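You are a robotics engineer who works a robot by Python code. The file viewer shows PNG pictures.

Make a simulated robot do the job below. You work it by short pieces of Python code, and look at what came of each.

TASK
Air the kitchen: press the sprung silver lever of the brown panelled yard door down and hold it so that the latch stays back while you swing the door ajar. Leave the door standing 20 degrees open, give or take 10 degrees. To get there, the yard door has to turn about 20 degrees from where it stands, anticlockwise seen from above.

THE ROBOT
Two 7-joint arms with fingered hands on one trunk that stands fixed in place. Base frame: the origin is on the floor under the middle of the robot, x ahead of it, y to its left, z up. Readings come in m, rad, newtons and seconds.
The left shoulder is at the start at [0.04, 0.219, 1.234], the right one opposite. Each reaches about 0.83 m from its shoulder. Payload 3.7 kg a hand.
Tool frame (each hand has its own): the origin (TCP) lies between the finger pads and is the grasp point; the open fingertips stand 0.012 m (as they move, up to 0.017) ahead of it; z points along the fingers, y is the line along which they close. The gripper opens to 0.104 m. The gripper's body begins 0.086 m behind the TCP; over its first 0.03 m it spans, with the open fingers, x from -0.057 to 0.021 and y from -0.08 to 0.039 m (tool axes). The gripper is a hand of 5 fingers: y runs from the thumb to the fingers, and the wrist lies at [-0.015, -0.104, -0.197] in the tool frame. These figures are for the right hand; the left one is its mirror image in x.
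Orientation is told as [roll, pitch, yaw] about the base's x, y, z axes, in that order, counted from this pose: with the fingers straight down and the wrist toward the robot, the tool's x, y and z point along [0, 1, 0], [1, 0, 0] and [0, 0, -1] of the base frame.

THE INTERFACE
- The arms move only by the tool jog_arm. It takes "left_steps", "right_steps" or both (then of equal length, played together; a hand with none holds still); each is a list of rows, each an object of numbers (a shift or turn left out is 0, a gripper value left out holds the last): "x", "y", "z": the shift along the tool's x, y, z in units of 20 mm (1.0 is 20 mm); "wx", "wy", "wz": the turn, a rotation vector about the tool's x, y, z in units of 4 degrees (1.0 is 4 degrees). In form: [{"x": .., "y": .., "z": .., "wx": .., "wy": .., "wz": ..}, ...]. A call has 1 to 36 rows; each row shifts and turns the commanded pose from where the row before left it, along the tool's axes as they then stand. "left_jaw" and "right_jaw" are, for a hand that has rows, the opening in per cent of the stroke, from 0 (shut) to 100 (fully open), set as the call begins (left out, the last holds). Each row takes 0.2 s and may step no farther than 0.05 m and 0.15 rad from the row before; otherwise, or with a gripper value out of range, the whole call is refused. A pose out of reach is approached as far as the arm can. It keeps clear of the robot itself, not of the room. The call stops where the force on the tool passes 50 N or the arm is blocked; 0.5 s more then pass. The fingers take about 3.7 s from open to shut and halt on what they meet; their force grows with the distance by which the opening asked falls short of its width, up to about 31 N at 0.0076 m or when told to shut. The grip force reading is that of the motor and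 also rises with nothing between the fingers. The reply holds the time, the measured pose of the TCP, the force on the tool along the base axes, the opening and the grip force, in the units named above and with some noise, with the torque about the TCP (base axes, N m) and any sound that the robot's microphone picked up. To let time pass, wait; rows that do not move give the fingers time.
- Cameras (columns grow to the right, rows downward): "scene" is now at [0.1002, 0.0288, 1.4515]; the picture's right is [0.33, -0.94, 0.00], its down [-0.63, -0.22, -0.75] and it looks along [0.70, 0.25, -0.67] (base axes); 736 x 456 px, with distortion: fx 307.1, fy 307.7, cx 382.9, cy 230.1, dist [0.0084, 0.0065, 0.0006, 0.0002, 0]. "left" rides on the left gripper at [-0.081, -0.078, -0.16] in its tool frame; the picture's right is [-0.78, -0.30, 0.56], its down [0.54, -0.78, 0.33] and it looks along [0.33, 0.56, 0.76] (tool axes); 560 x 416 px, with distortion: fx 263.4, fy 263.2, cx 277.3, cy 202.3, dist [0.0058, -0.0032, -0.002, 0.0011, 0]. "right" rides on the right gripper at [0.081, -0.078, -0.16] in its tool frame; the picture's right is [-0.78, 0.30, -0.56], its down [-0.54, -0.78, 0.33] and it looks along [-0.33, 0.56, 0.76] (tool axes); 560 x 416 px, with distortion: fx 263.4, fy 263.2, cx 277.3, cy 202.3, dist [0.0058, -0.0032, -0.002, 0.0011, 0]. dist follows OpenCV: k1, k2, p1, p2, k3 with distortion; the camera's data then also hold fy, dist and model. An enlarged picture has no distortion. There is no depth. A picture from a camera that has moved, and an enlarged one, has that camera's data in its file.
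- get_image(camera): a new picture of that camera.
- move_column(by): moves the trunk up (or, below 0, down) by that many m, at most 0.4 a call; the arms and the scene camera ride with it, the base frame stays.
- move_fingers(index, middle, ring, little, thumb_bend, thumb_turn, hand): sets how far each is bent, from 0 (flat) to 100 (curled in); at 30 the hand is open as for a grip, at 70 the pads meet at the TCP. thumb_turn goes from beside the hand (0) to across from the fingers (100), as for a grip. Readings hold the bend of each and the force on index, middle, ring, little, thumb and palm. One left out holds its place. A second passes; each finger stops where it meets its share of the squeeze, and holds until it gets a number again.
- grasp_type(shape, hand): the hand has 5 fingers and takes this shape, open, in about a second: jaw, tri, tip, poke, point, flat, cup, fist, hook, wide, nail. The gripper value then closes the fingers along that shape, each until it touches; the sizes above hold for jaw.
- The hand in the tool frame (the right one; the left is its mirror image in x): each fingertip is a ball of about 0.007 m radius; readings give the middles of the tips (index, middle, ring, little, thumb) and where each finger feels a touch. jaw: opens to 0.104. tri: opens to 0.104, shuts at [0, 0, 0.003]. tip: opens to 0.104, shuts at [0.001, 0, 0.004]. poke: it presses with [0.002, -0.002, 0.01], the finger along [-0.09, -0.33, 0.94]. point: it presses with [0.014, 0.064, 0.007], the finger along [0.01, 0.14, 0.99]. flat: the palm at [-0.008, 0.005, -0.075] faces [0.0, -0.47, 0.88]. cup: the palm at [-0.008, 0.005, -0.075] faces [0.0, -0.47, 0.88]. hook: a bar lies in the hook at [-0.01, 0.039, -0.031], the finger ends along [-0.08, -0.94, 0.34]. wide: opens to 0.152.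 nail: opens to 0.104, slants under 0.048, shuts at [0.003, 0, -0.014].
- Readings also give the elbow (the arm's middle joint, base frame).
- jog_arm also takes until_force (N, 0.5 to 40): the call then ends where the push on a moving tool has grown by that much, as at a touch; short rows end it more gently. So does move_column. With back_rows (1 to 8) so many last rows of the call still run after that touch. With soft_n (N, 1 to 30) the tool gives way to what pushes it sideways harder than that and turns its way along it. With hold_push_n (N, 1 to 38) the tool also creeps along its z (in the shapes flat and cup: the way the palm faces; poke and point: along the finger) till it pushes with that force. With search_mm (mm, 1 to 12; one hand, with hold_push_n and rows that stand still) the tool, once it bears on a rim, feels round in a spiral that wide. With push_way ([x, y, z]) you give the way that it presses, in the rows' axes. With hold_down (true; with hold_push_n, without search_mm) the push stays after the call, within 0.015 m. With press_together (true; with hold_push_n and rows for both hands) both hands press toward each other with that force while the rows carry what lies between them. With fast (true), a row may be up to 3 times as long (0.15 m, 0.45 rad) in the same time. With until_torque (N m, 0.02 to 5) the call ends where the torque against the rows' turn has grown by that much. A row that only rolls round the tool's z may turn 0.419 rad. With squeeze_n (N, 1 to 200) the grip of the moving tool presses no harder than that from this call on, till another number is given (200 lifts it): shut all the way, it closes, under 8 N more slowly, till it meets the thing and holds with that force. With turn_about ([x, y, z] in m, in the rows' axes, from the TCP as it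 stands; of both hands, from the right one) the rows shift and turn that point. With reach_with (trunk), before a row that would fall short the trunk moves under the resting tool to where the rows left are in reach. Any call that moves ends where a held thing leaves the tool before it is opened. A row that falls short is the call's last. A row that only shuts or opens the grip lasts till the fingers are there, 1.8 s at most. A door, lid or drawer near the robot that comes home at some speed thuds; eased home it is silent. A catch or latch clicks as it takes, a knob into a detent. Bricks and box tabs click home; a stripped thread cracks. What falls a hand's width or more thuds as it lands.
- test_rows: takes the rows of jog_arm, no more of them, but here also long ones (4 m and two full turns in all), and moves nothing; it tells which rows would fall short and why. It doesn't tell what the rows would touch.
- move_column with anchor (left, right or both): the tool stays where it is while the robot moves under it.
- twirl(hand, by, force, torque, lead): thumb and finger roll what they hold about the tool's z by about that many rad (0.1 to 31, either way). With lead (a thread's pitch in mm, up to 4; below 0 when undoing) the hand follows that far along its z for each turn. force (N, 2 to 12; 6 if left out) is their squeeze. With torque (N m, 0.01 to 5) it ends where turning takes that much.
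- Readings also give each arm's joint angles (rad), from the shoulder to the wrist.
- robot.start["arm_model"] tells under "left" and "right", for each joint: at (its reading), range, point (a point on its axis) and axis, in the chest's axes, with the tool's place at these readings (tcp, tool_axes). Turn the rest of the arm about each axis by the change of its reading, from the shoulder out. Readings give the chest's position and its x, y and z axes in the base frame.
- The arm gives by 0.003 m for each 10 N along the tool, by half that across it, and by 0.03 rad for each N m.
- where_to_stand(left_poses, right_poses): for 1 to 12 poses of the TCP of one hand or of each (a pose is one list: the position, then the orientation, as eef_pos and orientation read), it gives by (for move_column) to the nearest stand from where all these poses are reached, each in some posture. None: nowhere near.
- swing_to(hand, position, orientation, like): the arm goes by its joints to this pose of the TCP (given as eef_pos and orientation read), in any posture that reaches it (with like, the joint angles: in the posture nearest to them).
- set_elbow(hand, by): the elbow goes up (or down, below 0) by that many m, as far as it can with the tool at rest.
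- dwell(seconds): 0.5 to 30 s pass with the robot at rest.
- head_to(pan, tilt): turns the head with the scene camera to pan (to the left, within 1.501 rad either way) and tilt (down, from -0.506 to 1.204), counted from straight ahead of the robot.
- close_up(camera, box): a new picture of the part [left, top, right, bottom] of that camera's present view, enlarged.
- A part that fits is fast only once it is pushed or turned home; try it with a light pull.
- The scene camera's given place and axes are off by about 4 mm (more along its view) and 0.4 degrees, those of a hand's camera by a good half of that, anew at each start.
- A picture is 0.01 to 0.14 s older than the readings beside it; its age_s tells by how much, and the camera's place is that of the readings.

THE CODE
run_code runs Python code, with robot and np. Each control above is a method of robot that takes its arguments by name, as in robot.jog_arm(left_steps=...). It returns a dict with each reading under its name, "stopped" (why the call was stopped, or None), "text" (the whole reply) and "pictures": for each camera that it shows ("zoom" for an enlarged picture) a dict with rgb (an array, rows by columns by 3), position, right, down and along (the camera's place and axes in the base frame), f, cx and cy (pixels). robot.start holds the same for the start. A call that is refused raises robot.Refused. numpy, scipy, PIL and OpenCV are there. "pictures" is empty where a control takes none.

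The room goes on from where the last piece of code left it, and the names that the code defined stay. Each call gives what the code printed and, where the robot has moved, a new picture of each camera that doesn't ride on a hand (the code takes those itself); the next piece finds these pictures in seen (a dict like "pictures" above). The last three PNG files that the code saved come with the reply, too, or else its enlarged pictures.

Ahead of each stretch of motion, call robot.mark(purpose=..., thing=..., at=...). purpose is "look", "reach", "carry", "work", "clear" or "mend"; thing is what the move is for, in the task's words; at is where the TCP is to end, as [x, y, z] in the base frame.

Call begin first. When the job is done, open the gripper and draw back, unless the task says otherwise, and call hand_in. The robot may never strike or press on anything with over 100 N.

Request:
begin()

```text
The code runs in /workdir/runs/start0.
time: 0.0
left_eef_pos: [0.3748, 0.269, 1.1789]
left_orientation: [-0.002, 0.001, 0.002]
left_force: [-0.2, 0.3, 0.2]
left_wrist_torque: [-0.04, -0.01, -0.01]
left_gripper_width: 0.1034
left_finger_force: 0.1
left_shape: jaw
left_bend: [30.0, 30.0, 30.0, 30.0, 30.0, 97.0]
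left_finger forces: [0.0, 0.1, 0.0, 0.0, 0.0, 0.1]
left_fingertips: [[-0.0057, 0.0577, 0.0015], [0.0107, 0.0586, 0.0034], [0.0275, 0.06, 0.0005], [0.0433, 0.0573, -0.019], [-0.0001, -0.0591, 0.0021]]
left_joint angles: [-0.117, 2.012, 0.532, 2.33, 1.616, -1.154, 1.021]
left_elbow: [0.0735, 0.5019, 1.3745]
right_eef_pos: [0.2864, -0.2191, 0.8443]
right_orientation: [0.0, 0.0, 0.0]
right_force: [0.6, 0.0, 0.1]
right_wrist_torque: [0.04, 0.01, 0.01]
right_gripper_width: 0.1035
right_finger_force: 0.1
right_shape: jaw
right_bend: [30.0, 30.0, 30.0, 30.0, 30.0, 97.0]
right_finger forces: [0.1, 0.1, 0.0, 0.0, 0.0, 0.1]
right_fingertips: [[0.0058, 0.0579, 0.0028], [-0.0111, 0.0597, 0.0039], [-0.0277, 0.0583, -0.0001], [-0.0432, 0.057, -0.019], [-0.0005, -0.0593, 0.0022]]
right_joint angles: [-0.483, 0.475, -0.159, 2.477, 0.052, -1.297, 0.483]
right_elbow: [-0.0715, -0.3615, 0.9716]
trunk travel left (down, up): [-0.471, 0.0]
chest position: [0.0007, 0.0003, 1.2325]
chest axes: [[1.0, 0.0, -0.0002], [0.0, 1.0, -0.0006], [0.0002, 0.0006, 1.0]]
head pan, tilt: [0.337, 0.73]
at 0 s; pictures: scene
```

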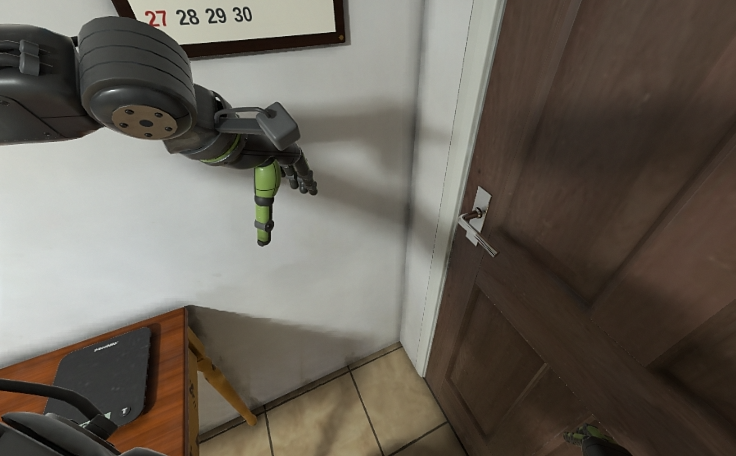

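```python
from PIL import Image
import json
s=robot.start
print({k:v for k,v in s.items() if k not in('pictures','text')})
def sv(p,name): Image.fromarray(np.asarray(p['rgb']).astype('uint8')).save(name)
def meta(p): return {k:(np.round(v,4).tolist() if not isinstance(v,str) else v) for k,v in p.items() if k!='rgb'}
p0=s['pictures']['scene']; print(meta(p0))
z=robot.close_up(camera='scene',box=[430,170,540,280]); z0=z['pictures']['zoom']; print(meta(z0)); sv(z0,'z0.png')
l=robot.get_image(camera='left')['pictures']['left']; r=robot.get_image(camera='right')['pictures']['right']
print(meta(l),meta(r)); sv(l,'l0.png'); sv(r,'r0.png')
```

```text
{'stopped': None, 'time': 0.0, 'left_eef_pos': [0.3748, 0.269, 1.1789], 'left_orientation': [-0.002, 0.001, 0.002], 'left_force': [-0.2, 0.3, 0.2], 'left_wrist_torque': [-0.04, -0.01, -0.01], 'left_gripper_width': 0.1034, 'left_finger_force': 0.1, 'left_shape': 'jaw', 'left_bend': [30.0, 30.0, 30.0, 30.0, 30.0, 97.0], 'left_finger forces': [0.0, 0.1, 0.0, 0.0, 0.0, 0.1], 'left_fingertips': [[-0.0057, 0.0577, 0.0015], [0.0107, 0.0586, 0.0034], [0.0275, 0.06, 0.0005], [0.0433, 0.0573, -0.019], [-0.0001, -0.0591, 0.0021]], 'left_joint angles': [-0.117, 2.012, 0.532, 2.33, 1.616, -1.154, 1.021], 'left_elbow': [0.0735, 0.5019, 1.3745], 'right_eef_pos': [0.2864, -0.2191, 0.8443], 'right_orientation': [0.0, 0.0, 0.0], 'right_force': [0.6, 0.0, 0.1], 'right_wrist_torque': [0.04, 0.01, 0.01], 'right_gripper_width': 0.1035, 'right_finger_force': 0.1, 'right_shape': 'jaw', 'right_bend': [30.0, 30.0, 30.0, 30.0, 30.0, 97.0], 'right_finger forces': [0.1, 0.1, 0.0, 0.0, 0.0, 0.1], 'right_fingertips': [[0.0058, 0.0579, 0.0028], [-0.0111, 0.0597, 0.0039], [-0.0277, 0.0583, -0.0001], [-0.0432, 0.057, -0.019], [-0.0005, -0.0593, 0.0022]], 'right_joint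 angles': [-0.483, 0.475, -0.159, 2.477, 0.052, -1.297, 0.483], 'right_elbow': [-0.0715, -0.3615, 0.9716], 'trunk travel left (down, up)': [-0.471, 0.0], 'chest position': [0.0007, 0.0003, 1.2325], 'chest axes': [[1.0, 0.0, -0.0002], [0.0, 1.0, -0.0006], [0.0002, 0.0006, 1.0]], 'head pan, tilt': [0.337, 0.73], 'arm_model': {'left': {'at': [-0.11746, 2.01324, 0.53215, 2.32949, 1.6167, -1.15454, 1.02189], 'range': [[-1.15192, 2.96706], [-0.40143, 2.56563], [-2.56563, 2.56563], [0.03491, 2.51327], [-2.86234, 2.86234], [-2.00713, 2.00713], [-3.00197, 3.00197]], 'point': [[0.0398, 0.1499, 0.0007], [0.0398, 0.2184, 0.0007], [0.0446, 0.3044, 0.0412], [0.0739, 0.5006, 0.1429], [0.1458, 0.4377, 0.1506], [0.2703, 0.2825, 0.1435], [0.3035, 0.2826, 0.0996]], 'axis': [[0.0, -1.0, -0.0006], [0.9931, 0.0001, -0.117], [-0.0501, -0.9035, -0.4257], [0.4128, 0.3694, -0.8325], [-0.6256, 0.7793, 0.0357], [-0.6803, -0.5225, -0.514], [-0.6023, -0.0011, 0.7983]], 'slides': [False, False, False, False, False, False, False], 'tcp': [0.3749, 0.2678, -0.0537], 'tool_axes': [[-0.0014, 1.0, 0.0004], [1.0, 0.0013, 0.0006], [0.0006, 0.0004, -1.0]]}, 'right': {'at': [-0.48363, 0.4756, -0.15865, 2.47627, 0.05236, -1.29591, 0.48276], 'range': [[-1.15192, 2.96706], [-0.40143, 2.56563], [-2.56563, 2.56563], [0.03491, 2.51327], [-2.86234, 2.86234], [-2.00713, 2.00713], [-3.00197, 3.00197]], 'point': [[0.0398, -0.1514, 0.0005], [0.0398, -0.2199, 0.0005], [0.0005, -0.2634, -0.0745], [-0.0745, -0.3622, -0.2598], [0.0127, -0.3237, -0.2499], [0.1808, -0.2348, -0.1909], [0.2139, -0.2348, -0.2348]], 'axis': [[0.0, -1.0, -0.0006], [-0.8853, -0.0003, 0.4649], [-0.4133, -0.4574, -0.7874], [0.35, -0.8781, 0.3263], [0.8441, 0.4467, 0.2966], [0.3708, -0.8858, 0.2789], [0.6019, 0.0005, -0.7986]], 'slides': [False, False,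 False, False, False, False, False], 'tcp': [0.2853, -0.2197, -0.3881], 'tool_axes': [[0.0, 1.0, 0.0006], [1.0, 0.0, 0.0001], [0.0001, 0.0006, -1.0]]}}}
{'position': [0.1002, 0.0288, 1.4515], 'right': [0.3297, -0.9441, 0.0005], 'down': [-0.6288, -0.22, -0.7458], 'along': [0.7042, 0.2456, -0.6662], 'f': 307.1, 'cx': 382.9, 'cy': 230.1, 'fy': 307.7, 'dist': [0.0084, 0.0065, 0.0006, 0.0002, 0.0], 'model': 'radial', 'age_s': 0.091}
{'position': [0.1002, 0.0288, 1.4515], 'right': [0.3297, -0.9441, 0.0005], 'down': [-0.6288, -0.22, -0.7458], 'along': [0.7042, 0.2456, -0.6662], 'f': 1271.0, 'cx': -53.7, 'cy': 248.2, 'age_s': 0.091}
{'position': [0.297, 0.1882, 1.3382], 'right': [-0.2953, -0.7766, -0.5565], 'down': [-0.7777, 0.5338, -0.3321], 'along': [0.555, 0.3347, -0.7616], 'f': 263.4, 'cx': 277.3, 'cy': 202.3, 'fy': 263.2, 'dist': [0.0058, -0.0032, -0.002, 0.0011, 0.0], 'model': 'radial', 'age_s': 0.1} {'position': [0.2079, -0.1374, 1.0055], 'right': [0.2956, -0.7761, 0.5569], 'down': [-0.7774, -0.5342, -0.332], 'along': [0.5553, -0.3348, -0.7613], 'f': 263.4, 'cx': 277.3, 'cy': 202.3, 'fy': 263.2, 'dist': [0.0058, -0.0032, -0.002, 0.0011, 0.0], 'model': 'radial', 'age_s': 0.101}
at 0 s; pictures: z0.png, l0.png, r0.png
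```

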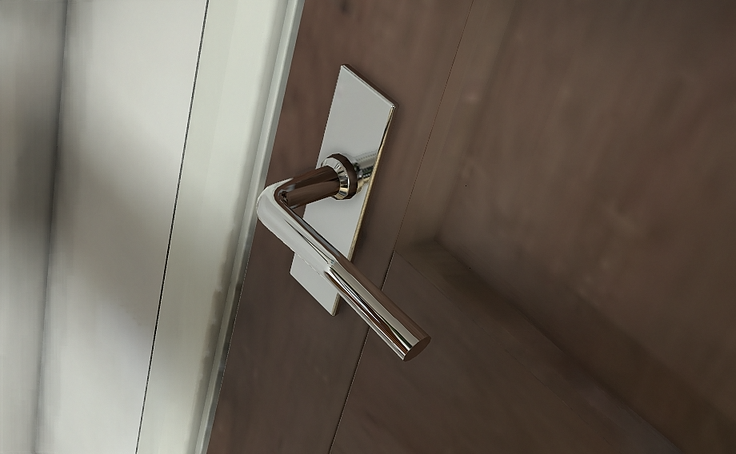

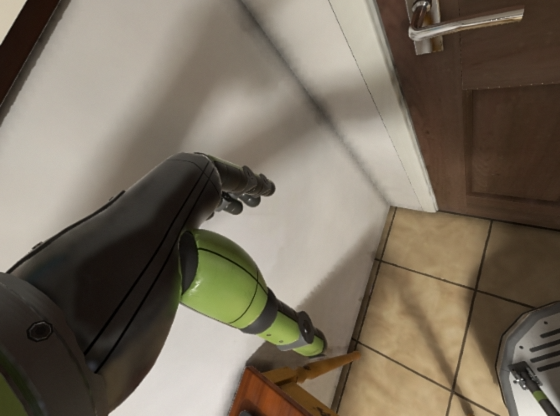

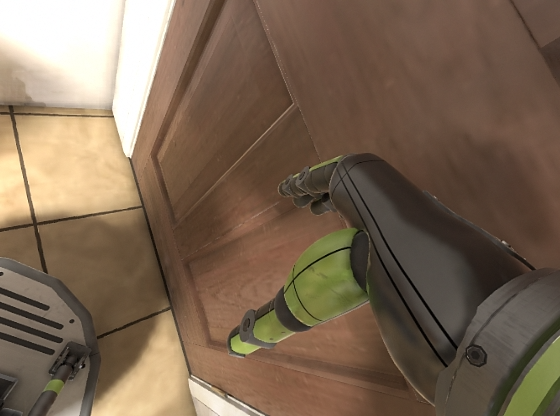

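```python
import cv2
def ray(p,uv):
    f=p['f'];fy=p.get('fy',f)
    K=np.array([[f,0,p['cx']],[0,fy,p['cy']],[0,0,1.]])
    d=np.array(p.get('dist',[0]*5),float)
    x=cv2.undistortPoints(np.array([[uv]],float),K,d)[0,0]
    v=np.array(p['right'])*x[0]+np.array(p['down'])*x[1]+np.array(p['along'])
    return np.array(p['position'],float),v/np.linalg.norm(v)
def onz(p,uv,z=0):
    o,v=ray(p,uv);return o+v*(z-o[2])/v[2]
def onplane(p,uv,P,n):
    o,v=ray(p,uv);return o+v*np.dot(P-o,n)/np.dot(v,n)
def tri(*obs):
    A=np.zeros((3,3));b=np.zeros(3)
    rs=[ray(p,uv) for p,uv in obs]
    for o,v in rs:
        M=np.eye(3)-np.outer(v,v);A+=M;b+=M@o
    X=np.linalg.solve(A,b)
    return X,[float(np.linalg.norm(np.cross(X-o,v))) for o,v in rs]
def proj(p,X):
    d=np.array(X)-np.array(p['position']);c=np.array([d@p['right'],d@p['down'],d@p['along']])
    f=p['f'];fy=p.get('fy',f)
    K=np.array([[f,0,p['cx']],[0,fy,p['cy']],[0,0,1.]])
    return cv2.projectPoints(c[None],np.zeros(3),np.zeros(3),K,np.array(p.get('dist',[0]*5),float))[0][0,0]
np.set_printoptions(precision=4,suppress=True)
for uv in [(131,158),(190,378),(112,110)]: print('r',onz(r,uv))
for uv in [(424,378),(466,455),(401,343),(200,437)]: print('s',onz(p0,uv))
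for uv in [(437,211),(559,231),(391,206)]: print('l',onz(l,uv))
zl=robot.close_up(camera='left',box=[395,0,535,104])['pictures']['zoom']; sv(zl,'zl.png'); print(meta(zl))
zr=robot.close_up(camera='right',box=[130,290,300,416])['pictures']['zoom']; sv(zr,'zr.png')
zr2=robot.close_up(camera='right',box=[60,80,230,206])['pictures']['zoom']; sv(zr2,'zr2.png')
```

```text
r [0.7244 0.0464 0.    ]
r [ 0.1534 -0.5112  0.    ]
r [0.8562 0.2044 0.    ]
s [0.7341 0.0491 0.    ]
s [ 0.5057 -0.1722  0.    ]
s [0.8626 0.198  0.    ]
s [0.2153 0.8477 0.    ]
l [0.7198 0.0476 0.    ]
l [ 0.4459 -0.2277  0.    ]
l [0.8512 0.1988 0.    ]
{'position': [0.297, 0.1882, 1.3382], 'right': [-0.2953, -0.7766, -0.5565], 'down': [-0.7777, 0.5338, -0.3321], 'along': [0.555, 0.3347, -0.7616], 'f': 1052.7, 'cx': -464.6, 'cy': 802.0, 'age_s': 0.1}
at 0 s; pictures: zl.png, zr.png, zr2.png
```

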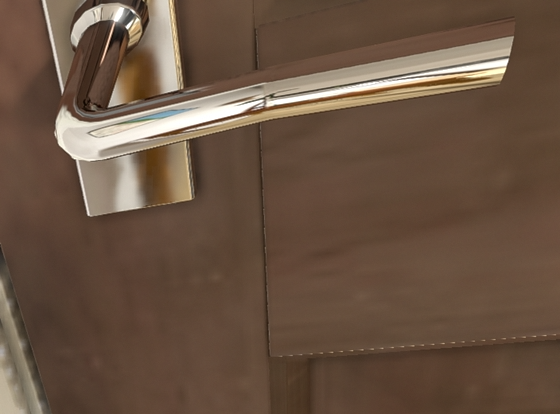

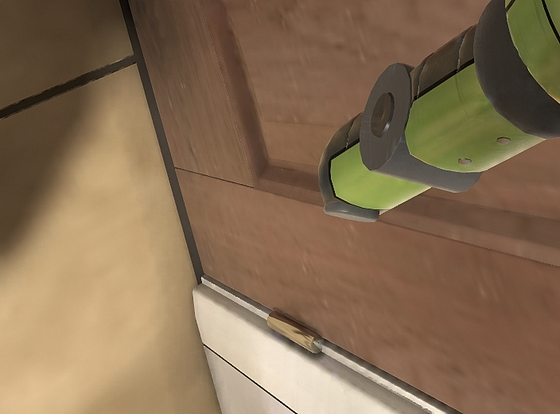

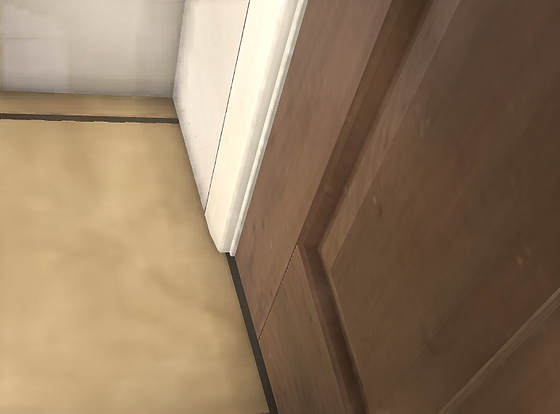

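```python
for nm,a,b in [('plate bl',(290,273),(88,216)),('plate br',(333,316),(192,200)),('end',(417,348),(509,52)),('elbow',(272,203),(80,128)),('seam',(333,270),(262,100)),('rose',(338,177),(108,22))]:
    print(nm,*tri((z0,a),(zl,b)))
# door bottom edge (door's lower front edge a bit above the floor)
for uv in [(203,276),(177,167),(128,0)]: print('door bottom',onz(zr,uv,0.008))
for uv in [(235,256),(259,340),(279,413)]: print('door bottom',onz(zr2,uv,0.008))
for uv in [(197,283),(135,60),(120,0)]: print('floor line',onz(zr,uv,0.0))
for uv in [(226,254),(271,413)]: print('floor line',onz(zr2,uv,0.0))
print('base outline (z=.25)',[onz(r,uv,0.25) for uv in [(0,258),(50,275),(90,315),(100,355),(85,410)]])
print('base outline (z=.25)',[onz(l,uv,0.25) for uv in [(559,299),(525,310),(505,340),(498,380)]])
```

```text
plate bl [0.6772 0.0192 0.9453] [0.002695806385542777, 0.0026958063855428713]
plate br [ 0.6499 -0.0085  0.9447] [0.0028037876636857837, 0.002803787663685691]
end [ 0.5483 -0.0406  1.03  ] [0.002822487317425689, 0.002822487317425563]
elbow [0.6306 0.0368 1.0308] [0.00202505480655084, 0.0020250548065509516]
seam [0.5891 0.0013 1.0307] [0.002084651680629732, 0.0020846516806295448]
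rose [0.6613 0.007  1.0331] [0.0015623396292695794, 0.00156233962926988]
door bottom [ 0.1643 -0.5076  0.008 ]
door bottom [ 0.2421 -0.4357  0.008 ]
door bottom [ 0.3645 -0.3106  0.008 ]
door bottom [0.7202 0.044  0.008 ]
door bottom [ 0.6468 -0.03    0.008 ]
door bottom [ 0.5845 -0.0916  0.008 ]
floor line [ 0.1569 -0.5076  0.    ]
floor line [ 0.3166 -0.3482  0.    ]
floor line [ 0.3625 -0.3046  0.    ]
floor line [0.7206 0.0537 0.    ]
floor line [ 0.583  -0.0846  0.    ]
base outline (z=.25) [array([0.2489, 0.0592, 0.25  ]), array([ 0.2553, -0.0313,  0.25  ]), array([ 0.214 , -0.1441,  0.25  ]), array([ 0.1528, -0.2068,  0.25  ]), array([ 0.0612, -0.2374,  0.25  ])]
base outline (z=.25) [array([ 0.2629, -0.0295,  0.25  ]), array([0.266, 0.055, 0.25 ]), array([0.2148, 0.1463, 0.25  ]), array([0.1337, 0.2235, 0.25  ])]
at 0 s; pictures: none, as the robot has not moved
```

```python
from scipy.spatial.transform import Rotation as Ro, Slerp
R0=np.array([[0,1,0],[1,0,0],[0,0,-1.]]).T
def Rof(o): return Ro.from_euler('xyz',o).as_matrix()@R0
def oof(R): return Ro.from_matrix(R@R0.T).as_euler('xyz')
th=np.radians(44.8); u=np.array([np.cos(th),np.sin(th),0]); n=np.array([-u[1],u[0],0]); up=np.array([0,0,1.])
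D0=np.array([0.1643,-0.5076,0])
for off in (0.004,0.01):
    print('hinge',[onplane(zr,uv,D0+n*off,n) for uv in [(271,318),(318,346)]])
zz=robot.close_up(camera='scene',box=[440,180,520,265])['pictures']['zoom']; sv(zz,'zz.png')
def dc(X): X=np.array(X)-D0; return np.array([X@u,X@n,X[2]])
for nm,a,b in [('plate bl',(290,273),(88,216)),('plate br',(333,316),(192,200)),('end',(417,348),(509,52)),('seam',(333,270),(262,100)),('rose',(338,177),(108,22))]:
    print(nm,dc(tri((z0,a),(zl,b))[0]))
# door-face feature seen by all three: top left corner of lower panel
zs=robot.close_up(camera='scene',box=[430,250,540,318])['pictures']['zoom']; sv(zs,'zs.png')
zf=robot.close_up(camera='scene',box=[380,250,713,456])['pictures']['zoom']; sv(zf,'zf.png')
```

```text
hinge [array([ 0.1616, -0.5047,  0.2028]), array([ 0.1604, -0.5058,  0.2961])]
hinge [array([ 0.1628, -0.495 ,  0.2239]), array([ 0.1616, -0.4962,  0.3148])]
plate bl [0.7351 0.0124 0.9453]
plate br [0.6962 0.012  0.9447]
end [0.6015 0.0608 1.03  ]
seam [0.66   0.0617 1.0307]
rose [0.7153 0.0149 1.0331]
at 0 s; pictures: zz.png, zs.png, zf.png
```

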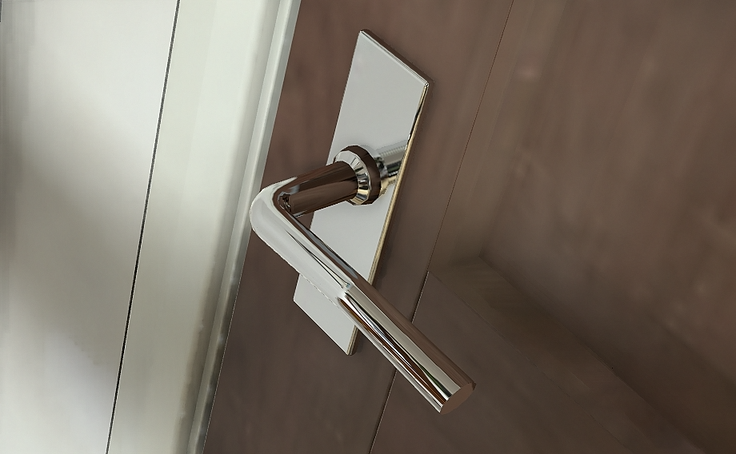

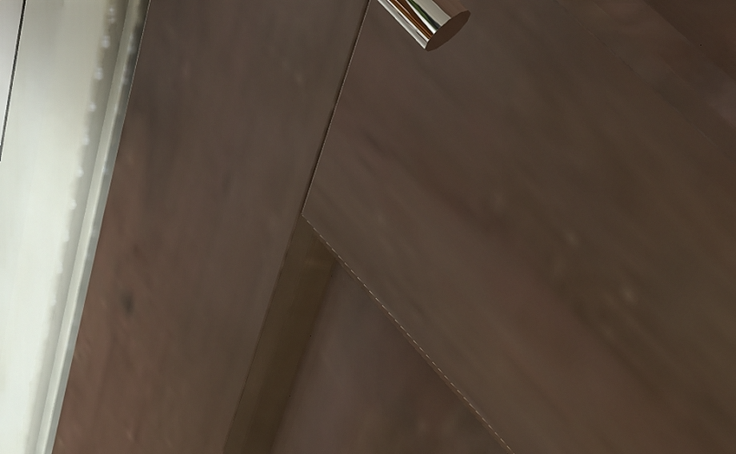

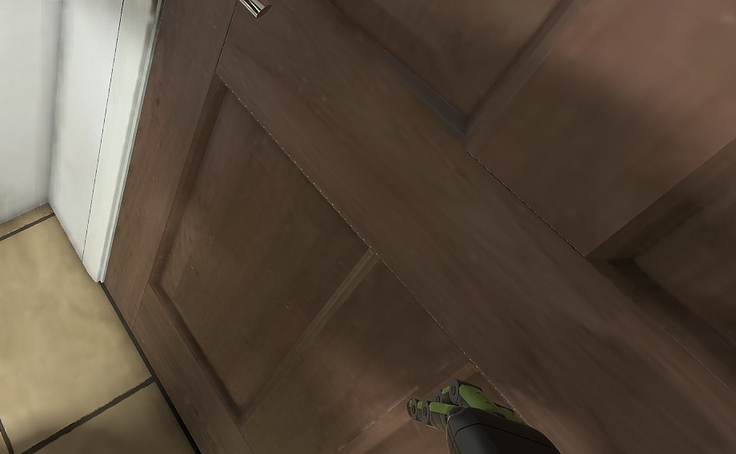

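```python
X,e=tri((zs,(303,215)),(zl,(270,357))); print('panel corner',dc(X),e); PC=X
X,e=tri((zf,(376,253)),(r,(296,103))); print('panel corner2',dc(X),e)
a_=onz(zf,(216,73),0.83); b_=onz(zf,(480,371),0.83); print('rail direction',np.degrees(np.arctan2(*(a_-b_)[[1,0]])))
H=np.array([0.158,-0.500,0])
def W(a,b,z): return D0+a*u+b*n+z*up
SP=W(0.7155,0.061,1.031)   # spindle axis at the lever's stand-off
def rows_from(poses,p,R):
    rows=[]
    for q,Q in poses:
        d=R.T@(q-p)/0.02; w=Ro.from_matrix(R.T@Q).as_rotvec()/np.radians(4)
        rows.append(dict(x=float(d[0]),y=float(d[1]),z=float(d[2]),wx=float(w[0]),wy=float(w[1]),wz=float(w[2]))); p,R=q,Q
    return rows
def grasp_R(pitch):
    c,s_=np.cos(pitch),np.sin(pitch)
    z=-n*c-up*s_; y=-n*s_+up*c
    return np.column_stack([np.cross(y,z),y,z])
BAR=np.array([0.01,0.039,-0.031])
def moved(p,R,lev,door):
    A=Ro.from_rotvec(-n*np.radians(lev)).as_matrix()
    p=SP+A@(p-SP);R=A@R
    B=Ro.from_rotvec(up*np.radians(door)).as_matrix()
    return H+B@(p-H),B@R
print('lever end pressed',moved(SP-0.114*u,np.eye(3),35,0)[0])
def line(p0_,R0_,p1,R1,N,ease=True):
    sl=Slerp([0,1],Ro.from_matrix([R0_,R1]));out=[]
    for i in range(1,N+1):
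        t=i/N
        if ease: t=0.5*t+0.5*(t*t*(3-2*t))
        out.append((p0_+(p1-p0_)*t,sl(t).as_matrix()))
    return out
pl=np.array(s['left_eef_pos']);Rl=Rof(s['left_orientation']);pr=np.array(s['right_eef_pos']);Rr=Rof(s['right_orientation'])
for pitch in (25,40,55):
    Rg=grasp_R(np.radians(pitch)); pg=SP-0.072*u-Rg@BAR
    pre=pg+up*0.06+n*0.03
    poses=line(pl,Rl,pre,Rg,6)+[(pg,Rg)]+[moved(pg,Rg,a,0) for a in (15,30,45)]+[moved(pg,Rg,45,a) for a in (5,10,15,22)]+[moved(pg,Rg,a,22) for a in (30,15,0)]+[moved(pre,Rg,0,22),moved(pre+n*0.1+up*0.02,Rg,0,22)]
    print(pitch,pg,robot.test_rows(left_steps=rows_from(poses,pl,Rl))['text'])
print(robot.test_rows(right_steps=rows_from(line(pr,Rr,np.array([0.09,-0.23,0.63]),Rof([0,0.45,0]),10),pr,Rr))['text'])
```

```text
panel corner [0.6721 0.0091 0.8397] [0.0029542277154317245, 0.0029542277154318525]
panel corner2 [ 0.4508 -0.0152  0.8086] [0.00101785140218127, 0.001017851402181331]
rail direction 44.82481244884825
lever end pressed [ 0.5628 -0.026   0.9656]
25 [ 0.579  -0.0262  0.9826] left hand would fall short: row 5, 6, 7, 8, 9, 10, 11, 12, 13, 14, 15, 16, 17, 18, 19 (row 5: joint 1, 2 at its end (1 is at the shoulder); short by 0.031 m and 0.122 rad; the last pose is in reach with the trunk moved by -0.45 m; with reach_with the robot looks for a place from which the rows are in reach)
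left fingertips at the last pose, as now bent (base frame): [[0.274, 0.132, 1.114], [0.282, 0.147, 1.115], [0.286, 0.164, 1.117], [0.275, 0.185, 1.123], [0.23, 0.157, 1.009]]
40 [ 0.5699 -0.017   0.9812] left hand would fall short: row 6, 7, 8, 9, 10, 11, 12, 13, 14, 15, 16, 17, 18, 19 (row 6: joint 1, 2 at its end (1 is at the shoulder); short by 0.042 m and 0.14 rad; the last pose is in reach with the trunk moved by -0.4 m; with reach_with the robot looks for a place from which the rows are in reach)
left fingertips at the last pose, as now bent (base frame): [[0.274, 0.132, 1.104], [0.282, 0.147, 1.104], [0.286, 0.163, 1.108], [0.277, 0.184, 1.117], [0.207, 0.167, 1.015]]
55 [ 0.5608 -0.0079  0.9832] left hand would fall short: row 6, 7, 8, 9, 10, 11, 12, 13, 14, 15, 16, 17, 18, 19 (row 6: joint 1, 2 at its end (1 is at the shoulder); short by 0.014 m and 0.035 rad; the last pose is in reach with the trunk moved by -0.3 m; with reach_with the robot looks for a place from which the rows are in reach)
left fingertips at the last pose, as now bent (base frame): [[0.271, 0.133, 1.094], [0.279, 0.148, 1.094], [0.284, 0.164, 1.098], [0.278, 0.183, 1.112], [0.185, 0.176, 1.028]]
every row is in reach
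right fingertips at the last pose, as now bent (base frame): [[0.14, -0.224, 0.603], [0.14, -0.241, 0.602], [0.142, -0.258, 0.606], [0.149, -0.273, 0.624], [0.035, -0.23, 0.655]]
at 0 s; pictures: scene
```

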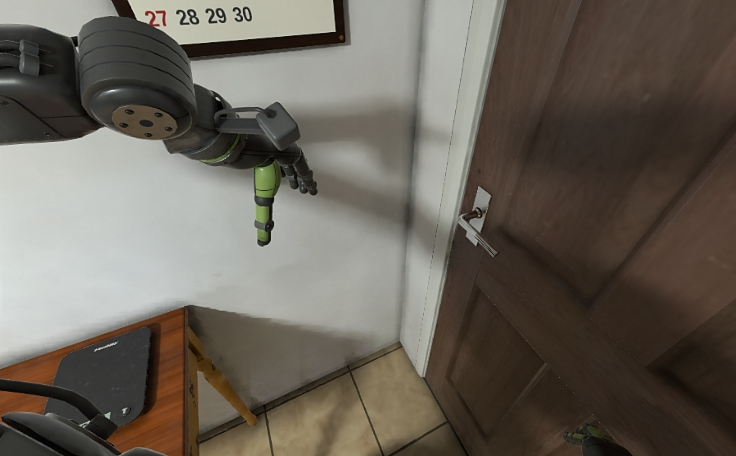

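```python
from scipy.optimize import least_squares
AM=s['arm_model']; CH=np.array(s['chest position'])
def fk(hand,q):
    m=AM[hand];R=np.eye(3);t=np.zeros(3);pts=[]
    for i in range(7):
        P=np.array(m['point'][i]);a=np.array(m['axis'][i]);a=a/np.linalg.norm(a)
        pts.append(R@P+t+CH)
        Q=Ro.from_rotvec(a*(q[i]-m['at'][i])).as_matrix()
        t=R@(P-Q@P)+t;R=R@Q
    return R@np.array(m['tcp'])+t+CH,R@np.array(m['tool_axes']).T,np.array(pts)
def ik(hand,p,R,q0,w=0.01):
    rg=np.array(AM[hand]['range'])
    def f(q):
        P,Q,_=fk(hand,q)
        return np.r_[(P-p)*3,Ro.from_matrix(Q@R.T).as_rotvec(),w*(q-q0)]
    o=least_squares(f,np.clip(q0,rg[:,0]+1e-3,rg[:,1]-1e-3),bounds=(rg[:,0],rg[:,1]))
    return o.x,np.linalg.norm(o.fun[:6])
for pitch in (30,45):
  Rg=grasp_R(np.radians(pitch)); pg=SP-0.072*u-Rg@BAR
  pre=pg+up*0.06+n*0.05
  for q0 in ([0.6,0.4,-0.8,1.3,0.8,0,0],[0.6,0.4,0.8,1.3,-0.8,0,0],[0.6,0.4,0.8,1.3,1.5,-0.5,1.0],[0.6,0.4,0.8,1.3,0,-0.5,0]):
    q=np.array(q0,float);print('pitch',pitch,q0)
    for nm,(p,R) in [('pre',(pre,Rg)),('g',(pg,Rg)),('dn20',moved(pg,Rg,20,0)),('dn',moved(pg,Rg,42,0)),('op',moved(pg,Rg,42,20)),('up',moved(pg,Rg,0,20)),('clr',moved(pre+n*0.05,Rg,0,20))]:
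        q,e=ik('left',p,R,q);pts=fk('left',q)[2]
        print('  ',nm,np.round(q,2),round(e,4),'elbow',np.round(pts[3],2),'wrist',np.round(pts[5],2))
```

```text
pitch 30 [0.6, 0.4, -0.8, 1.3, 0.8, 0, 0]
   pre [ 0.48  0.56 -0.73  1.85  0.76 -0.12 -0.01] 0.0001 elbow [0.18 0.38 1.  ] wrist [0.39 0.18 1.05]
   g [ 0.59  0.46 -0.93  1.55  0.72  0.1   0.  ] 0.0002 elbow [0.21 0.34 1.  ] wrist [0.43 0.15 0.99]
   dn20 [ 0.66  0.49 -1.04  1.45  0.56  0.22 -0.11] 0.0001 elbow [0.23 0.35 1.01] wrist [0.44 0.16 0.97]
   dn [ 0.73  0.5  -1.12  1.33  0.39  0.32 -0.26] 0.0001 elbow [0.24 0.35 1.02] wrist [0.46 0.18 0.96]
   op [ 0.12  1.02 -1.05  2.15  1.59  0.67 -1.7 ] 0.0009 elbow [0.07 0.48 1.05] wrist [0.21 0.24 0.96]
   up [ 0.06  0.92 -1.    2.3   1.81  0.73 -1.32] 0.0001 elbow [0.06 0.46 1.03] wrist [0.19 0.2  0.99]
   clr [-0.13  1.25 -1.09  2.51  1.5   0.96 -1.1 ] 0.0833 elbow [0.03 0.51 1.12] wrist [0.11 0.25 1.02]
pitch 30 [0.6, 0.4, 0.8, 1.3, -0.8, 0, 0]
   pre [ 0.21 -0.18  0.02  1.85 -2.01  0.9   2.09] 0.0009 elbow [0.13 0.16 0.93] wrist [0.39 0.18 1.05]
   g [ 0.26 -0.24  0.02  1.55 -1.87  0.8   1.78] 0.0002 elbow [0.14 0.15 0.94] wrist [0.43 0.15 0.99]
   dn20 [ 0.29 -0.19  0.03  1.45 -1.76  0.83  1.34] 0.0002 elbow [0.15 0.16 0.94] wrist [0.44 0.16 0.97]
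   dn [ 0.35 -0.14  0.04  1.33 -1.68  0.88  0.89] 0.0002 elbow [0.17 0.18 0.94] wrist [0.46 0.18 0.96]
   op [-0.42 -0.24  0.23  2.15 -1.66  0.84  0.9 ] 0.0002 elbow [-0.07  0.15  0.94] wrist [0.21 0.24 0.96]
   up [-0.5  -0.4   0.15  2.3  -1.82  0.81  1.66] 0.0003 elbow [-0.08  0.1   0.97] wrist [0.19 0.2  0.99]
   clr [-0.75 -0.36  0.32  2.51 -1.48  0.92  1.6 ] 0.0832 elbow [-0.15  0.11  1.  ] wrist [0.11 0.25 1.02]
pitch 30 [0.6, 0.4, 0.8, 1.3, 1.5, -0.5, 1.0]
   pre [ 0.48  0.56 -0.73  1.85  0.74 -0.11  0.01] 0.0003 elbow [0.18 0.38 1.  ] wrist [0.39 0.18 1.05]
   g [ 0.59  0.45 -0.93  1.55  0.71  0.1   0.02] 0.0002 elbow [0.21 0.34 1.  ] wrist [0.43 0.15 0.99]
   dn20 [ 0.66  0.49 -1.04  1.45  0.55  0.22 -0.1 ] 0.0001 elbow [0.23 0.35 1.01] wrist [0.44 0.16 0.97]
   dn [ 0.72  0.5  -1.11  1.33  0.38  0.32 -0.25] 0.0001 elbow [0.24 0.35 1.02] wrist [0.46 0.18 0.96]
   op [-0.4   0.54 -0.29  2.15  0.16  0.08 -0.55] 0.0003 elbow [-0.05  0.38  0.97] wrist [0.21 0.24 0.96]
   up [-0.46  0.33 -0.27  2.3   0.43 -0.07 -0.27] 0.0001 elbow [-0.07  0.32  0.95] wrist [0.19 0.2  0.99]
   clr [-0.85  0.53 -0.1   2.51  0.43  0.17 -0.17] 0.0832 elbow [-0.15  0.38  1.04] wrist [0.11 0.25 1.02]
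pitch 30 [0.6, 0.4, 0.8, 1.3, 0, -0.5, 0]
   pre [ 0.23  0.08 -0.19  1.85  1.2  -0.64 -0.89] 0.0006 elbow [0.13 0.24 0.93] wrist [0.39 0.18 1.05]
   g [ 0.28 -0.04 -0.2   1.55  1.42 -0.59 -1.28] 0.0003 elbow [0.15 0.2  0.93] wrist [0.43 0.15 0.99]
   dn20 [ 0.3  -0.03 -0.16  1.45  1.54 -0.66 -1.78] 0.0002 elbow [0.15 0.21 0.94] wrist [0.44 0.16 0.97]
   dn [ 0.36 -0.02 -0.12  1.33  1.61 -0.75 -2.24] 0.0002 elbow [0.17 0.21 0.94] wrist [0.46 0.18 0.96]
   op [-0.45 -0.05  0.11  2.15  1.56 -0.64 -2.22] 0.0002 elbow [-0.08  0.21  0.94] wrist [0.21 0.24 0.96]
   up [-0.51 -0.29  0.09  2.3   1.34 -0.69 -1.44] 0.0003 elbow [-0.09  0.13  0.96] wrist [0.19 0.2  0.99]
   clr [-0.78 -0.28  0.28  2.51  1.68 -0.84 -1.55] 0.0833 elbow [-0.16  0.14  1.  ] wrist [0.11 0.25 1.02]
pitch 45 [0.6, 0.4, -0.8, 1.3, 0.8, 0, 0]
   pre [ 0.58  0.6  -0.71  1.95  0.71 -0.51  0.15] 0.0002 elbow [0.2  0.39 1.02] wrist [0.39 0.18 1.11]
   g [ 0.61  0.47 -0.83  1.69  0.69 -0.34  0.06] 0.0001 elbow [0.22 0.35 1.  ] wrist [0.43 0.15 1.05]
   dn20 [ 0.6   0.47 -0.87  1.64  0.5  -0.27 -0.11] 0.0 elbow [0.21 0.35 1.  ] wrist [0.43 0.15 1.02]
   dn [ 0.59  0.46 -0.89  1.57  0.28 -0.17 -0.29] 0.0001 elbow [0.21 0.35 1.  ] wrist [0.43 0.15 1.  ]
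   op [-0.45  0.38 -0.27  2.32 -0.13 -0.33 -0.4 ] 0.0002 elbow [-0.07  0.33  0.96] wrist [0.19 0.21 1.  ]
   up [-0.42  0.29 -0.23  2.47  0.25 -0.56 -0.06] 0.0001 elbow [-0.07  0.31  0.95] wrist [0.19 0.2  1.05]
   clr [-0.84  0.61 -0.01  2.51  0.28 -0.03  0.12] 0.2228 elbow [-0.14  0.4   1.05] wrist [0.12 0.27 1.03]
pitch 45 [0.6, 0.4, 0.8, 1.3, -0.8, 0, 0]
   pre [ 0.44  0.41 -0.48  1.95  0.82 -0.67 -0.15] 0.0004 elbow [0.18 0.34 0.97] wrist [0.39 0.18 1.11]
   g [ 0.47  0.33 -0.6   1.69  0.86 -0.48 -0.3 ] 0.0001 elbow [0.19 0.31 0.97] wrist [0.43 0.15 1.05]
   dn20 [ 0.49  0.38 -0.7   1.64  0.74 -0.35 -0.48] 0.0001 elbow [0.2  0.32 0.98] wrist [0.43 0.15 1.02]
   dn [ 0.53  0.42 -0.79  1.57  0.58 -0.2  -0.66] 0.0001 elbow [0.2  0.33 0.98] wrist [0.43 0.15 1.  ]
   op [-0.48  0.27 -0.2   2.32  0.18 -0.33 -0.77] 0.0002 elbow [-0.08  0.3   0.95] wrist [0.19 0.21 1.  ]
   up [-0.45  0.12 -0.14  2.47  0.47 -0.63 -0.39] 0.0001 elbow [-0.08  0.25  0.94] wrist [0.19 0.2  1.05]
   clr [-0.84  0.61 -0.01  2.51  0.54 -0.03 -0.14] 0.2229 elbow [-0.14  0.4   1.04] wrist [0.12 0.27 1.03]
pitch 45 [0.6, 0.4, 0.8, 1.3, 1.5, -0.5, 1.0]
   pre [ 0.45  0.44 -0.51  1.95  0.81 -0.65 -0.11] 0.0002 elbow [0.18 0.35 0.98] wrist [0.39 0.18 1.11]
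   g [ 0.49  0.35 -0.63  1.69  0.84 -0.46 -0.25] 0.0001 elbow [0.2  0.32 0.97] wrist [0.43 0.15 1.05]
   dn20 [ 0.51  0.39 -0.73  1.64  0.71 -0.33 -0.43] 0.0 elbow [0.2  0.33 0.98] wrist [0.43 0.15 1.02]
   dn [ 0.54  0.42 -0.81  1.57  0.54 -0.2  -0.61] 0.0 elbow [0.2  0.34 0.99] wrist [0.43 0.15 1.  ]
   op [-0.47  0.28 -0.21  2.32  0.14 -0.33 -0.72] 0.0002 elbow [-0.08  0.3   0.95] wrist [0.19 0.21 1.  ]
   up [-0.45  0.14 -0.15  2.47  0.45 -0.61 -0.34] 0.0001 elbow [-0.08  0.26  0.94] wrist [0.19 0.2  1.05]
   clr [-0.84  0.61 -0.01  2.51  0.51 -0.03 -0.11] 0.2228 elbow [-0.14  0.4   1.05] wrist [0.12 0.27 1.03]
pitch 45 [0.6, 0.4, 0.8, 1.3, 0, -0.5, 0]
   pre [ 0.35  0.21 -0.29  1.95  0.84 -0.85 -0.38] 0.0002 elbow [0.17 0.28 0.95] wrist [0.39 0.18 1.11]
   g [ 0.38  0.14 -0.37  1.69  0.9  -0.66 -0.56] 0.0001 elbow [0.17 0.26 0.95] wrist [0.43 0.15 1.05]
   dn20 [ 0.39  0.23 -0.49  1.64  0.87 -0.49 -0.81] 0.0001 elbow [0.18 0.28 0.95] wrist [0.43 0.15 1.02]
   dn [ 0.45  0.34 -0.65  1.57  0.83 -0.28 -1.03] 0.0001 elbow [0.19 0.31 0.97] wrist [0.43 0.15 1.  ]
   op [-0.49  0.16 -0.14  2.32  0.45 -0.37 -1.1 ] 0.0002 elbow [-0.09  0.27  0.95] wrist [0.19 0.21 1.  ]
   up [-0.47 -0.05 -0.06  2.47  0.62 -0.72 -0.64] 0.0002 elbow [-0.08  0.2   0.94] wrist [0.19 0.2  1.05]
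   clr [-0.84  0.6  -0.    2.51  0.75 -0.04 -0.35] 0.2229 elbow [-0.14  0.4   1.04] wrist [0.12 0.27 1.03]
at 0 s; pictures: none, as the robot has not moved
```

```python
Rg=grasp_R(np.radians(25)); pg=SP-0.070*u-Rg@BAR
pre=pg+up*0.05+n*0.075
qpre,e=ik('left',pre,Rg,np.array([0.3,0.5,-0.6,1.8,0.7,0,0]));print(pre,qpre,e)
qs=np.array(s['left_joint angles'])
for t in np.linspace(0,1,11):
    P,R,pts=fk('left',qs+(qpre-qs)*t)
    hp=[P+R@np.array(v) for v in [(0,0.074,-0.03),(0.05,0.07,-0.03),(0,0,0),(-0.081,-0.078,-0.16),(-0.057,-0.03,-0.05)]]+[pts[3],pts[5]]
    print(round(t,1),np.round(P,3),'elbow',np.round(pts[3],2),'door',round(min(dc(x)[1] for x in hp),3),'wall',round(min((1.055-x[0]-x[1])/1.414 for x in hp),3))
qr,e=ik('right',np.array([0.09,-0.24,0.63]),Rof([0,0.45,0]),np.array(s['right_joint angles']));print(qr,e,fk('right',qr)[2][[3,5]])
n20=Ro.from_rotvec(up*np.radians(20)).apply(n)
P,R,pts=fk('right',qr)
print([round(float((x-H)@n20),3) for x in [P+R@np.array(v) for v in [(-0.058,0.074,-0.05),(-0.058,0.074,0),(0.081,-0.078,-0.16)]]+[pts[3],pts[5]]])
print('table corner',tri((p0,(187,307)),(l,(243,361))))
```

```text
[0.5276 0.0285 1.0326] [ 0.4321  0.6285 -0.7721  1.841   0.6997  0.0831  0.0496] 0.00010832370508199633
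0.0 [0.376 0.268 1.179] elbow [0.07 0.5  1.38] door 0.349 wall 0.206
0.1 [0.405 0.284 1.172] elbow [0.07 0.52 1.33] door 0.343 wall 0.174
0.2 [0.432 0.299 1.16 ] elbow [0.06 0.53 1.29] door 0.338 wall 0.145
0.3 [0.457 0.307 1.142] elbow [0.06 0.54 1.25] door 0.33 wall 0.123
0.4 [0.48  0.306 1.118] elbow [0.06 0.53 1.2 ] door 0.317 wall 0.109
0.5 [0.501 0.293 1.092] elbow [0.07 0.53 1.16] door 0.297 wall 0.106
0.6 [0.519 0.266 1.067] elbow [0.09 0.51 1.12] door 0.269 wall 0.116
0.7 [0.533 0.224 1.046] elbow [0.1  0.49 1.08] door 0.234 wall 0.14
0.8 [0.54  0.169 1.032] elbow [0.12 0.46 1.05] door 0.195 wall 0.179
0.9 [0.54  0.103 1.027] elbow [0.14 0.43 1.02] door 0.155 wall 0.234
1.0 [0.528 0.028 1.033] elbow [0.16 0.39 1.  ] door 0.12 wall 0.303
[-0.7648  0.4513 -0.2511  1.9176  0.049  -0.8901  0.4797] 0.0001365343072504513 [[-0.1446 -0.3534  1.0119]
 [ 0.0817 -0.255   0.8531]]
[0.068, 0.087, 0.207, 0.336, 0.173]
table corner (array([0.3792, 0.6846, 0.7503]), [0.004003092069820758, 0.004003092069820883])
at 0 s; pictures: none, as the robot has not moved
```

```python
def show(o,h='left'):
    print('t',o['time'],'stopped',o['stopped'])
    for k in o:
        if k.startswith(h+'_') or 'sound' in k: print('  ',k,o[k])
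robot.mark(purpose='clear',thing="right hand out of the yard door's sweep",at=[0.09,-0.24,0.63])
o=robot.jog_arm(right_steps=rows_from(line(pr,Rr,np.array([0.09,-0.24,0.63]),Rof([0,0.45,0]),9),pr,Rr)); show(o,'right')
assert o['stopped'] is None
robot.mark(purpose='reach',thing='silver lever of the yard door',at=pre.tolist())
o=robot.grasp_type(shape='hook',hand='left')
o=robot.swing_to(hand='left',position=pre.tolist(),orientation=oof(Rg).tolist(),like=qpre.tolist()); print(o['text'])
l1=robot.get_image(camera='left')['pictures']['left']; sv(l1,'l1.png')
s1=robot.close_up(camera='scene',box=[350,165,540,315])['pictures']['zoom']; sv(s1,'s1.png')
```

```text
t 2.8 stopped None
   right_eef_pos [0.0903, -0.2395, 0.6296]
   right_orientation [-0.003, 0.446, 0.0]
   right_force [-0.3, -0.1, 1.0]
   right_wrist_torque [0.02, 0.0, -0.01]
   right_gripper_width 0.1035
   right_finger_force 0.1
   right_shape jaw
   right_bend [30.0, 30.0, 30.0, 30.0, 30.0, 97.0]
   right_finger forces [0.1, 0.0, 0.1, 0.1, 0.0, 0.0]
   right_fingertips [[0.0058, 0.0579, 0.0028], [-0.0111, 0.0597, 0.0039], [-0.0277, 0.0583, -0.0001], [-0.0432, 0.057, -0.019], [-0.0005, -0.0593, 0.0022]]
   right_joint angles [-0.764, 0.442, -0.243, 1.913, 0.051, -0.887, 0.466]
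   right_elbow [-0.1463, -0.3501, 1.011]
time: 9.7
left_eef_pos: [0.5284, 0.0282, 1.0334]
left_orientation: [0.003, -1.132, -0.794]
left_force: [0.1, 0.0, 0.4]
left_wrist_torque: [-0.01, -0.01, 0.01]
left_gripper_width: 0.0401
left_finger_force: 0.0
left_shape: hook
left_bend: [60.0, 53.0, 58.0, 67.0, 77.0, 13.0]
left_finger forces: [0.1, 0.1, 0.0, 0.0, 0.0, 0.1]
left_fingertips: [[-0.0084, 0.033, -0.0165], [0.0108, 0.0371, -0.0099], [0.0283, 0.0313, -0.0162], [0.0473, 0.0212, -0.0301], [-0.0501, 0.0478, -0.0416]]
left_joint angles: [0.983, 0.815, -1.529, 1.836, -1.508, -0.546, 2.585]
left_elbow: [0.2361, 0.4371, 1.1053]
right_eef_pos: [0.0913, -0.2405, 0.6291]
right_orientation: [-0.001, 0.448, 0.0]
right_force: [-0.7, 0.1, 0.4]
right_wrist_torque: [-0.02, -0.02, -0.02]
right_gripper_width: 0.1035
right_finger_force: 0.1
right_shape: jaw
right_bend: [30.0, 30.0, 30.0, 30.0, 30.0, 97.0]
right_finger forces: [0.0, 0.0, 0.0, 0.1, 0.0, 0.0]
right_fingertips: [[0.0058, 0.0579, 0.0028], [-0.0111, 0.0597, 0.0039], [-0.0277, 0.0583, -0.0001], [-0.0432, 0.057, -0.019], [-0.0005, -0.0593, 0.0022]]
right_joint angles: [-0.756, 0.454, -0.255, 1.908, 0.049, -0.885, 0.483]
right_elbow: [-0.1436, -0.3538, 1.0131]
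trunk travel left (down, up): [-0.471, 0.0]
chest position: [0.0006, -0.0008, 1.2337]
chest axes: [[1.0, 0.0, -0.0004], [0.0, 1.0, 0.0], [0.0004, 0.0, 1.0]]
head pan, tilt: [0.337, 0.73]
at 10 s; pictures: scene, l1.png, s1.png
```

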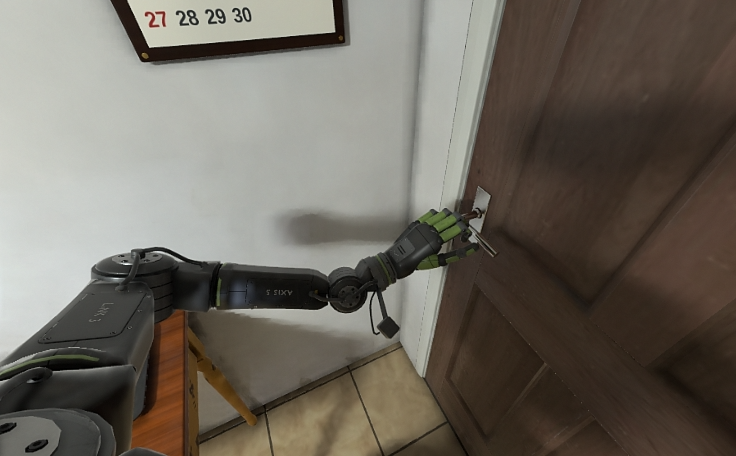

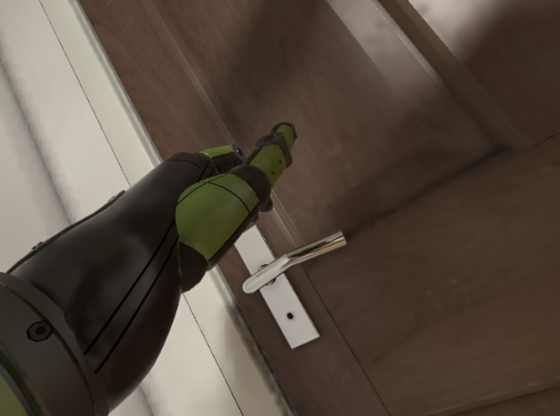

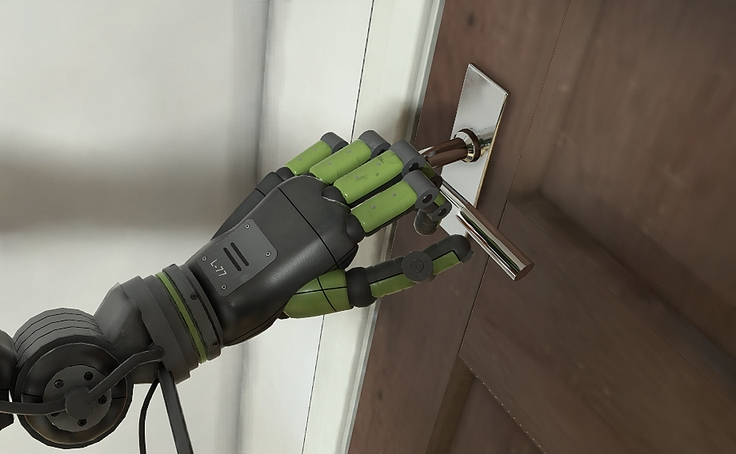

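```python
st=o
zl1=robot.close_up(camera='left',box=[200,215,390,356])['pictures']['zoom']; sv(zl1,'zl1.png')
s2=robot.close_up(camera='scene',box=[400,190,510,270])['pictures']['zoom']; sv(s2,'s2.png')
zl2=robot.close_up(camera='left',box=[160,110,320,229])['pictures']['zoom']; sv(zl2,'zl2.png')
```

```text
at 10 s; pictures: zl1.png, s2.png, zl2.png
```

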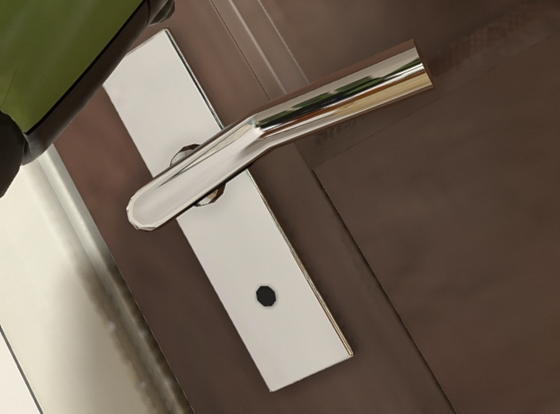

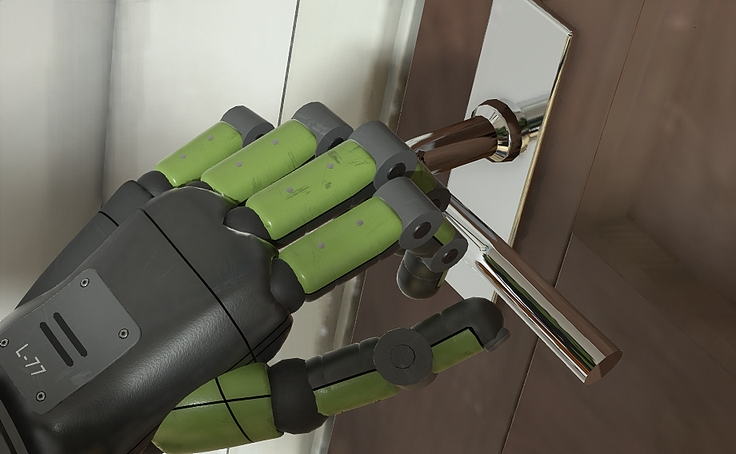

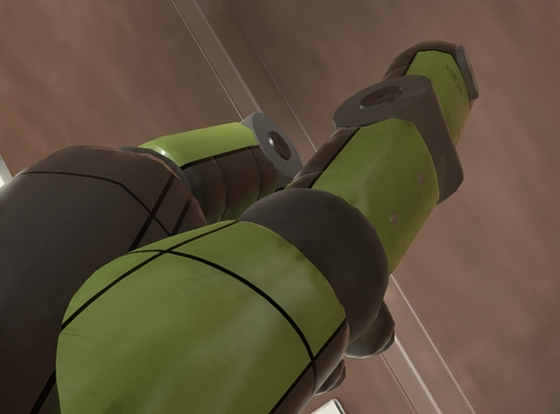

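```python
pc=np.array(st['left_eef_pos']);Rc=Rof(st['left_orientation'])
for nm,a,b,c in [('plate bl',(290,273),(88,216),(271,392)),('plate br',(333,316),(192,200),(351,356)),('end',(417,348),(509,52),(423,63)),('seam',(333,270),(262,100),(258,134)),('rose',(338,177),(108,22),(197,176))]:
    X,e=tri((z0,a),(zl,b),(zl1,c));Y,e2=tri((zl,b),(zl1,c));print(nm,dc(X),np.round(e,4),'hand only',dc(Y),np.round(e2,4))
print('plate tr',dc(tri((s2,(571,32)),(zl1,(166,28)))[0]))
for uv in [(413,39),(433,87),(247,116),(268,151),(128,205),(150,229),(147,208)]: print(uv,dc(onplane(zl1,uv,W(0,0.06,0),n)))
def tl(X): return Rc.T@(X-pc)
print('index PIP',tl(tri((s2,(423,230)),(zl2,(279,145)))[0]))
print('tips proj',[np.round(proj(s2,pc+Rc@np.array(t))) for t in st['left_fingertips']])
for nm,uv,x in [('iMCP',(283,285),-0.016),('iPIP',(423,230),-0.022),('iDIP',(449,256),-0.018),('mMCP',(243,222),0.006),('mPIP',(397,171),0.0),('mDIP',(438,203),0.002)]:
    print(nm,tl(onplane(s2,uv,pc+Rc[:,0]*x,Rc[:,0])))
```

```text
plate bl [ 0.7454 -0.0017  0.9276] [0.0049 0.0047 0.003 ] hand only [0.7427 0.0007 0.9271] [0.003 0.003]
plate br [ 0.7045 -0.0013  0.928 ] [0.0049 0.0046 0.0029] hand only [0.7021 0.0008 0.9272] [0.0029 0.0029]
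end [0.6059 0.0495 1.0171] [0.005  0.0045 0.0024] hand only [0.6039 0.0498 1.0152] [0.0025 0.0025]
seam [0.6647 0.0552 1.023 ] [0.0027 0.0036 0.0024] hand only [0.6633 0.0575 1.0225] [0.0026 0.0026]
rose [0.7242 0.0017 1.0199] [0.0035 0.0044 0.0026] hand only [0.7226 0.0019 1.0188] [0.0031 0.0031]
plate tr [ 0.707  -0.0028  1.0805]
(413, 39) [0.603  0.06   1.0231]
(433, 87) [0.6058 0.06   1.0075]
(247, 116) [0.6651 0.06   1.029 ]
(268, 151) [0.6649 0.06   1.0155]
(128, 205) [0.7238 0.06   1.0235]
(150, 229) [0.7203 0.06   1.0123]
(147, 208) [0.7173 0.06   1.0192]
index PIP [-0.0157  0.0625 -0.0422]
tips proj [array([415., 295.]), array([399., 248.]), array([346., 229.]), array([269., 216.]), array([471., 343.])]
iMCP [-0.016   0.0397 -0.0853]
iPIP [-0.022   0.0665 -0.0509]
iDIP [-0.018   0.0554 -0.0269]
mMCP [ 0.006   0.0455 -0.0886]
mPIP [-0.      0.0722 -0.0467]
mDIP [ 0.002   0.0612 -0.0179]
at 10 s; pictures: none, as the robot has not moved
```

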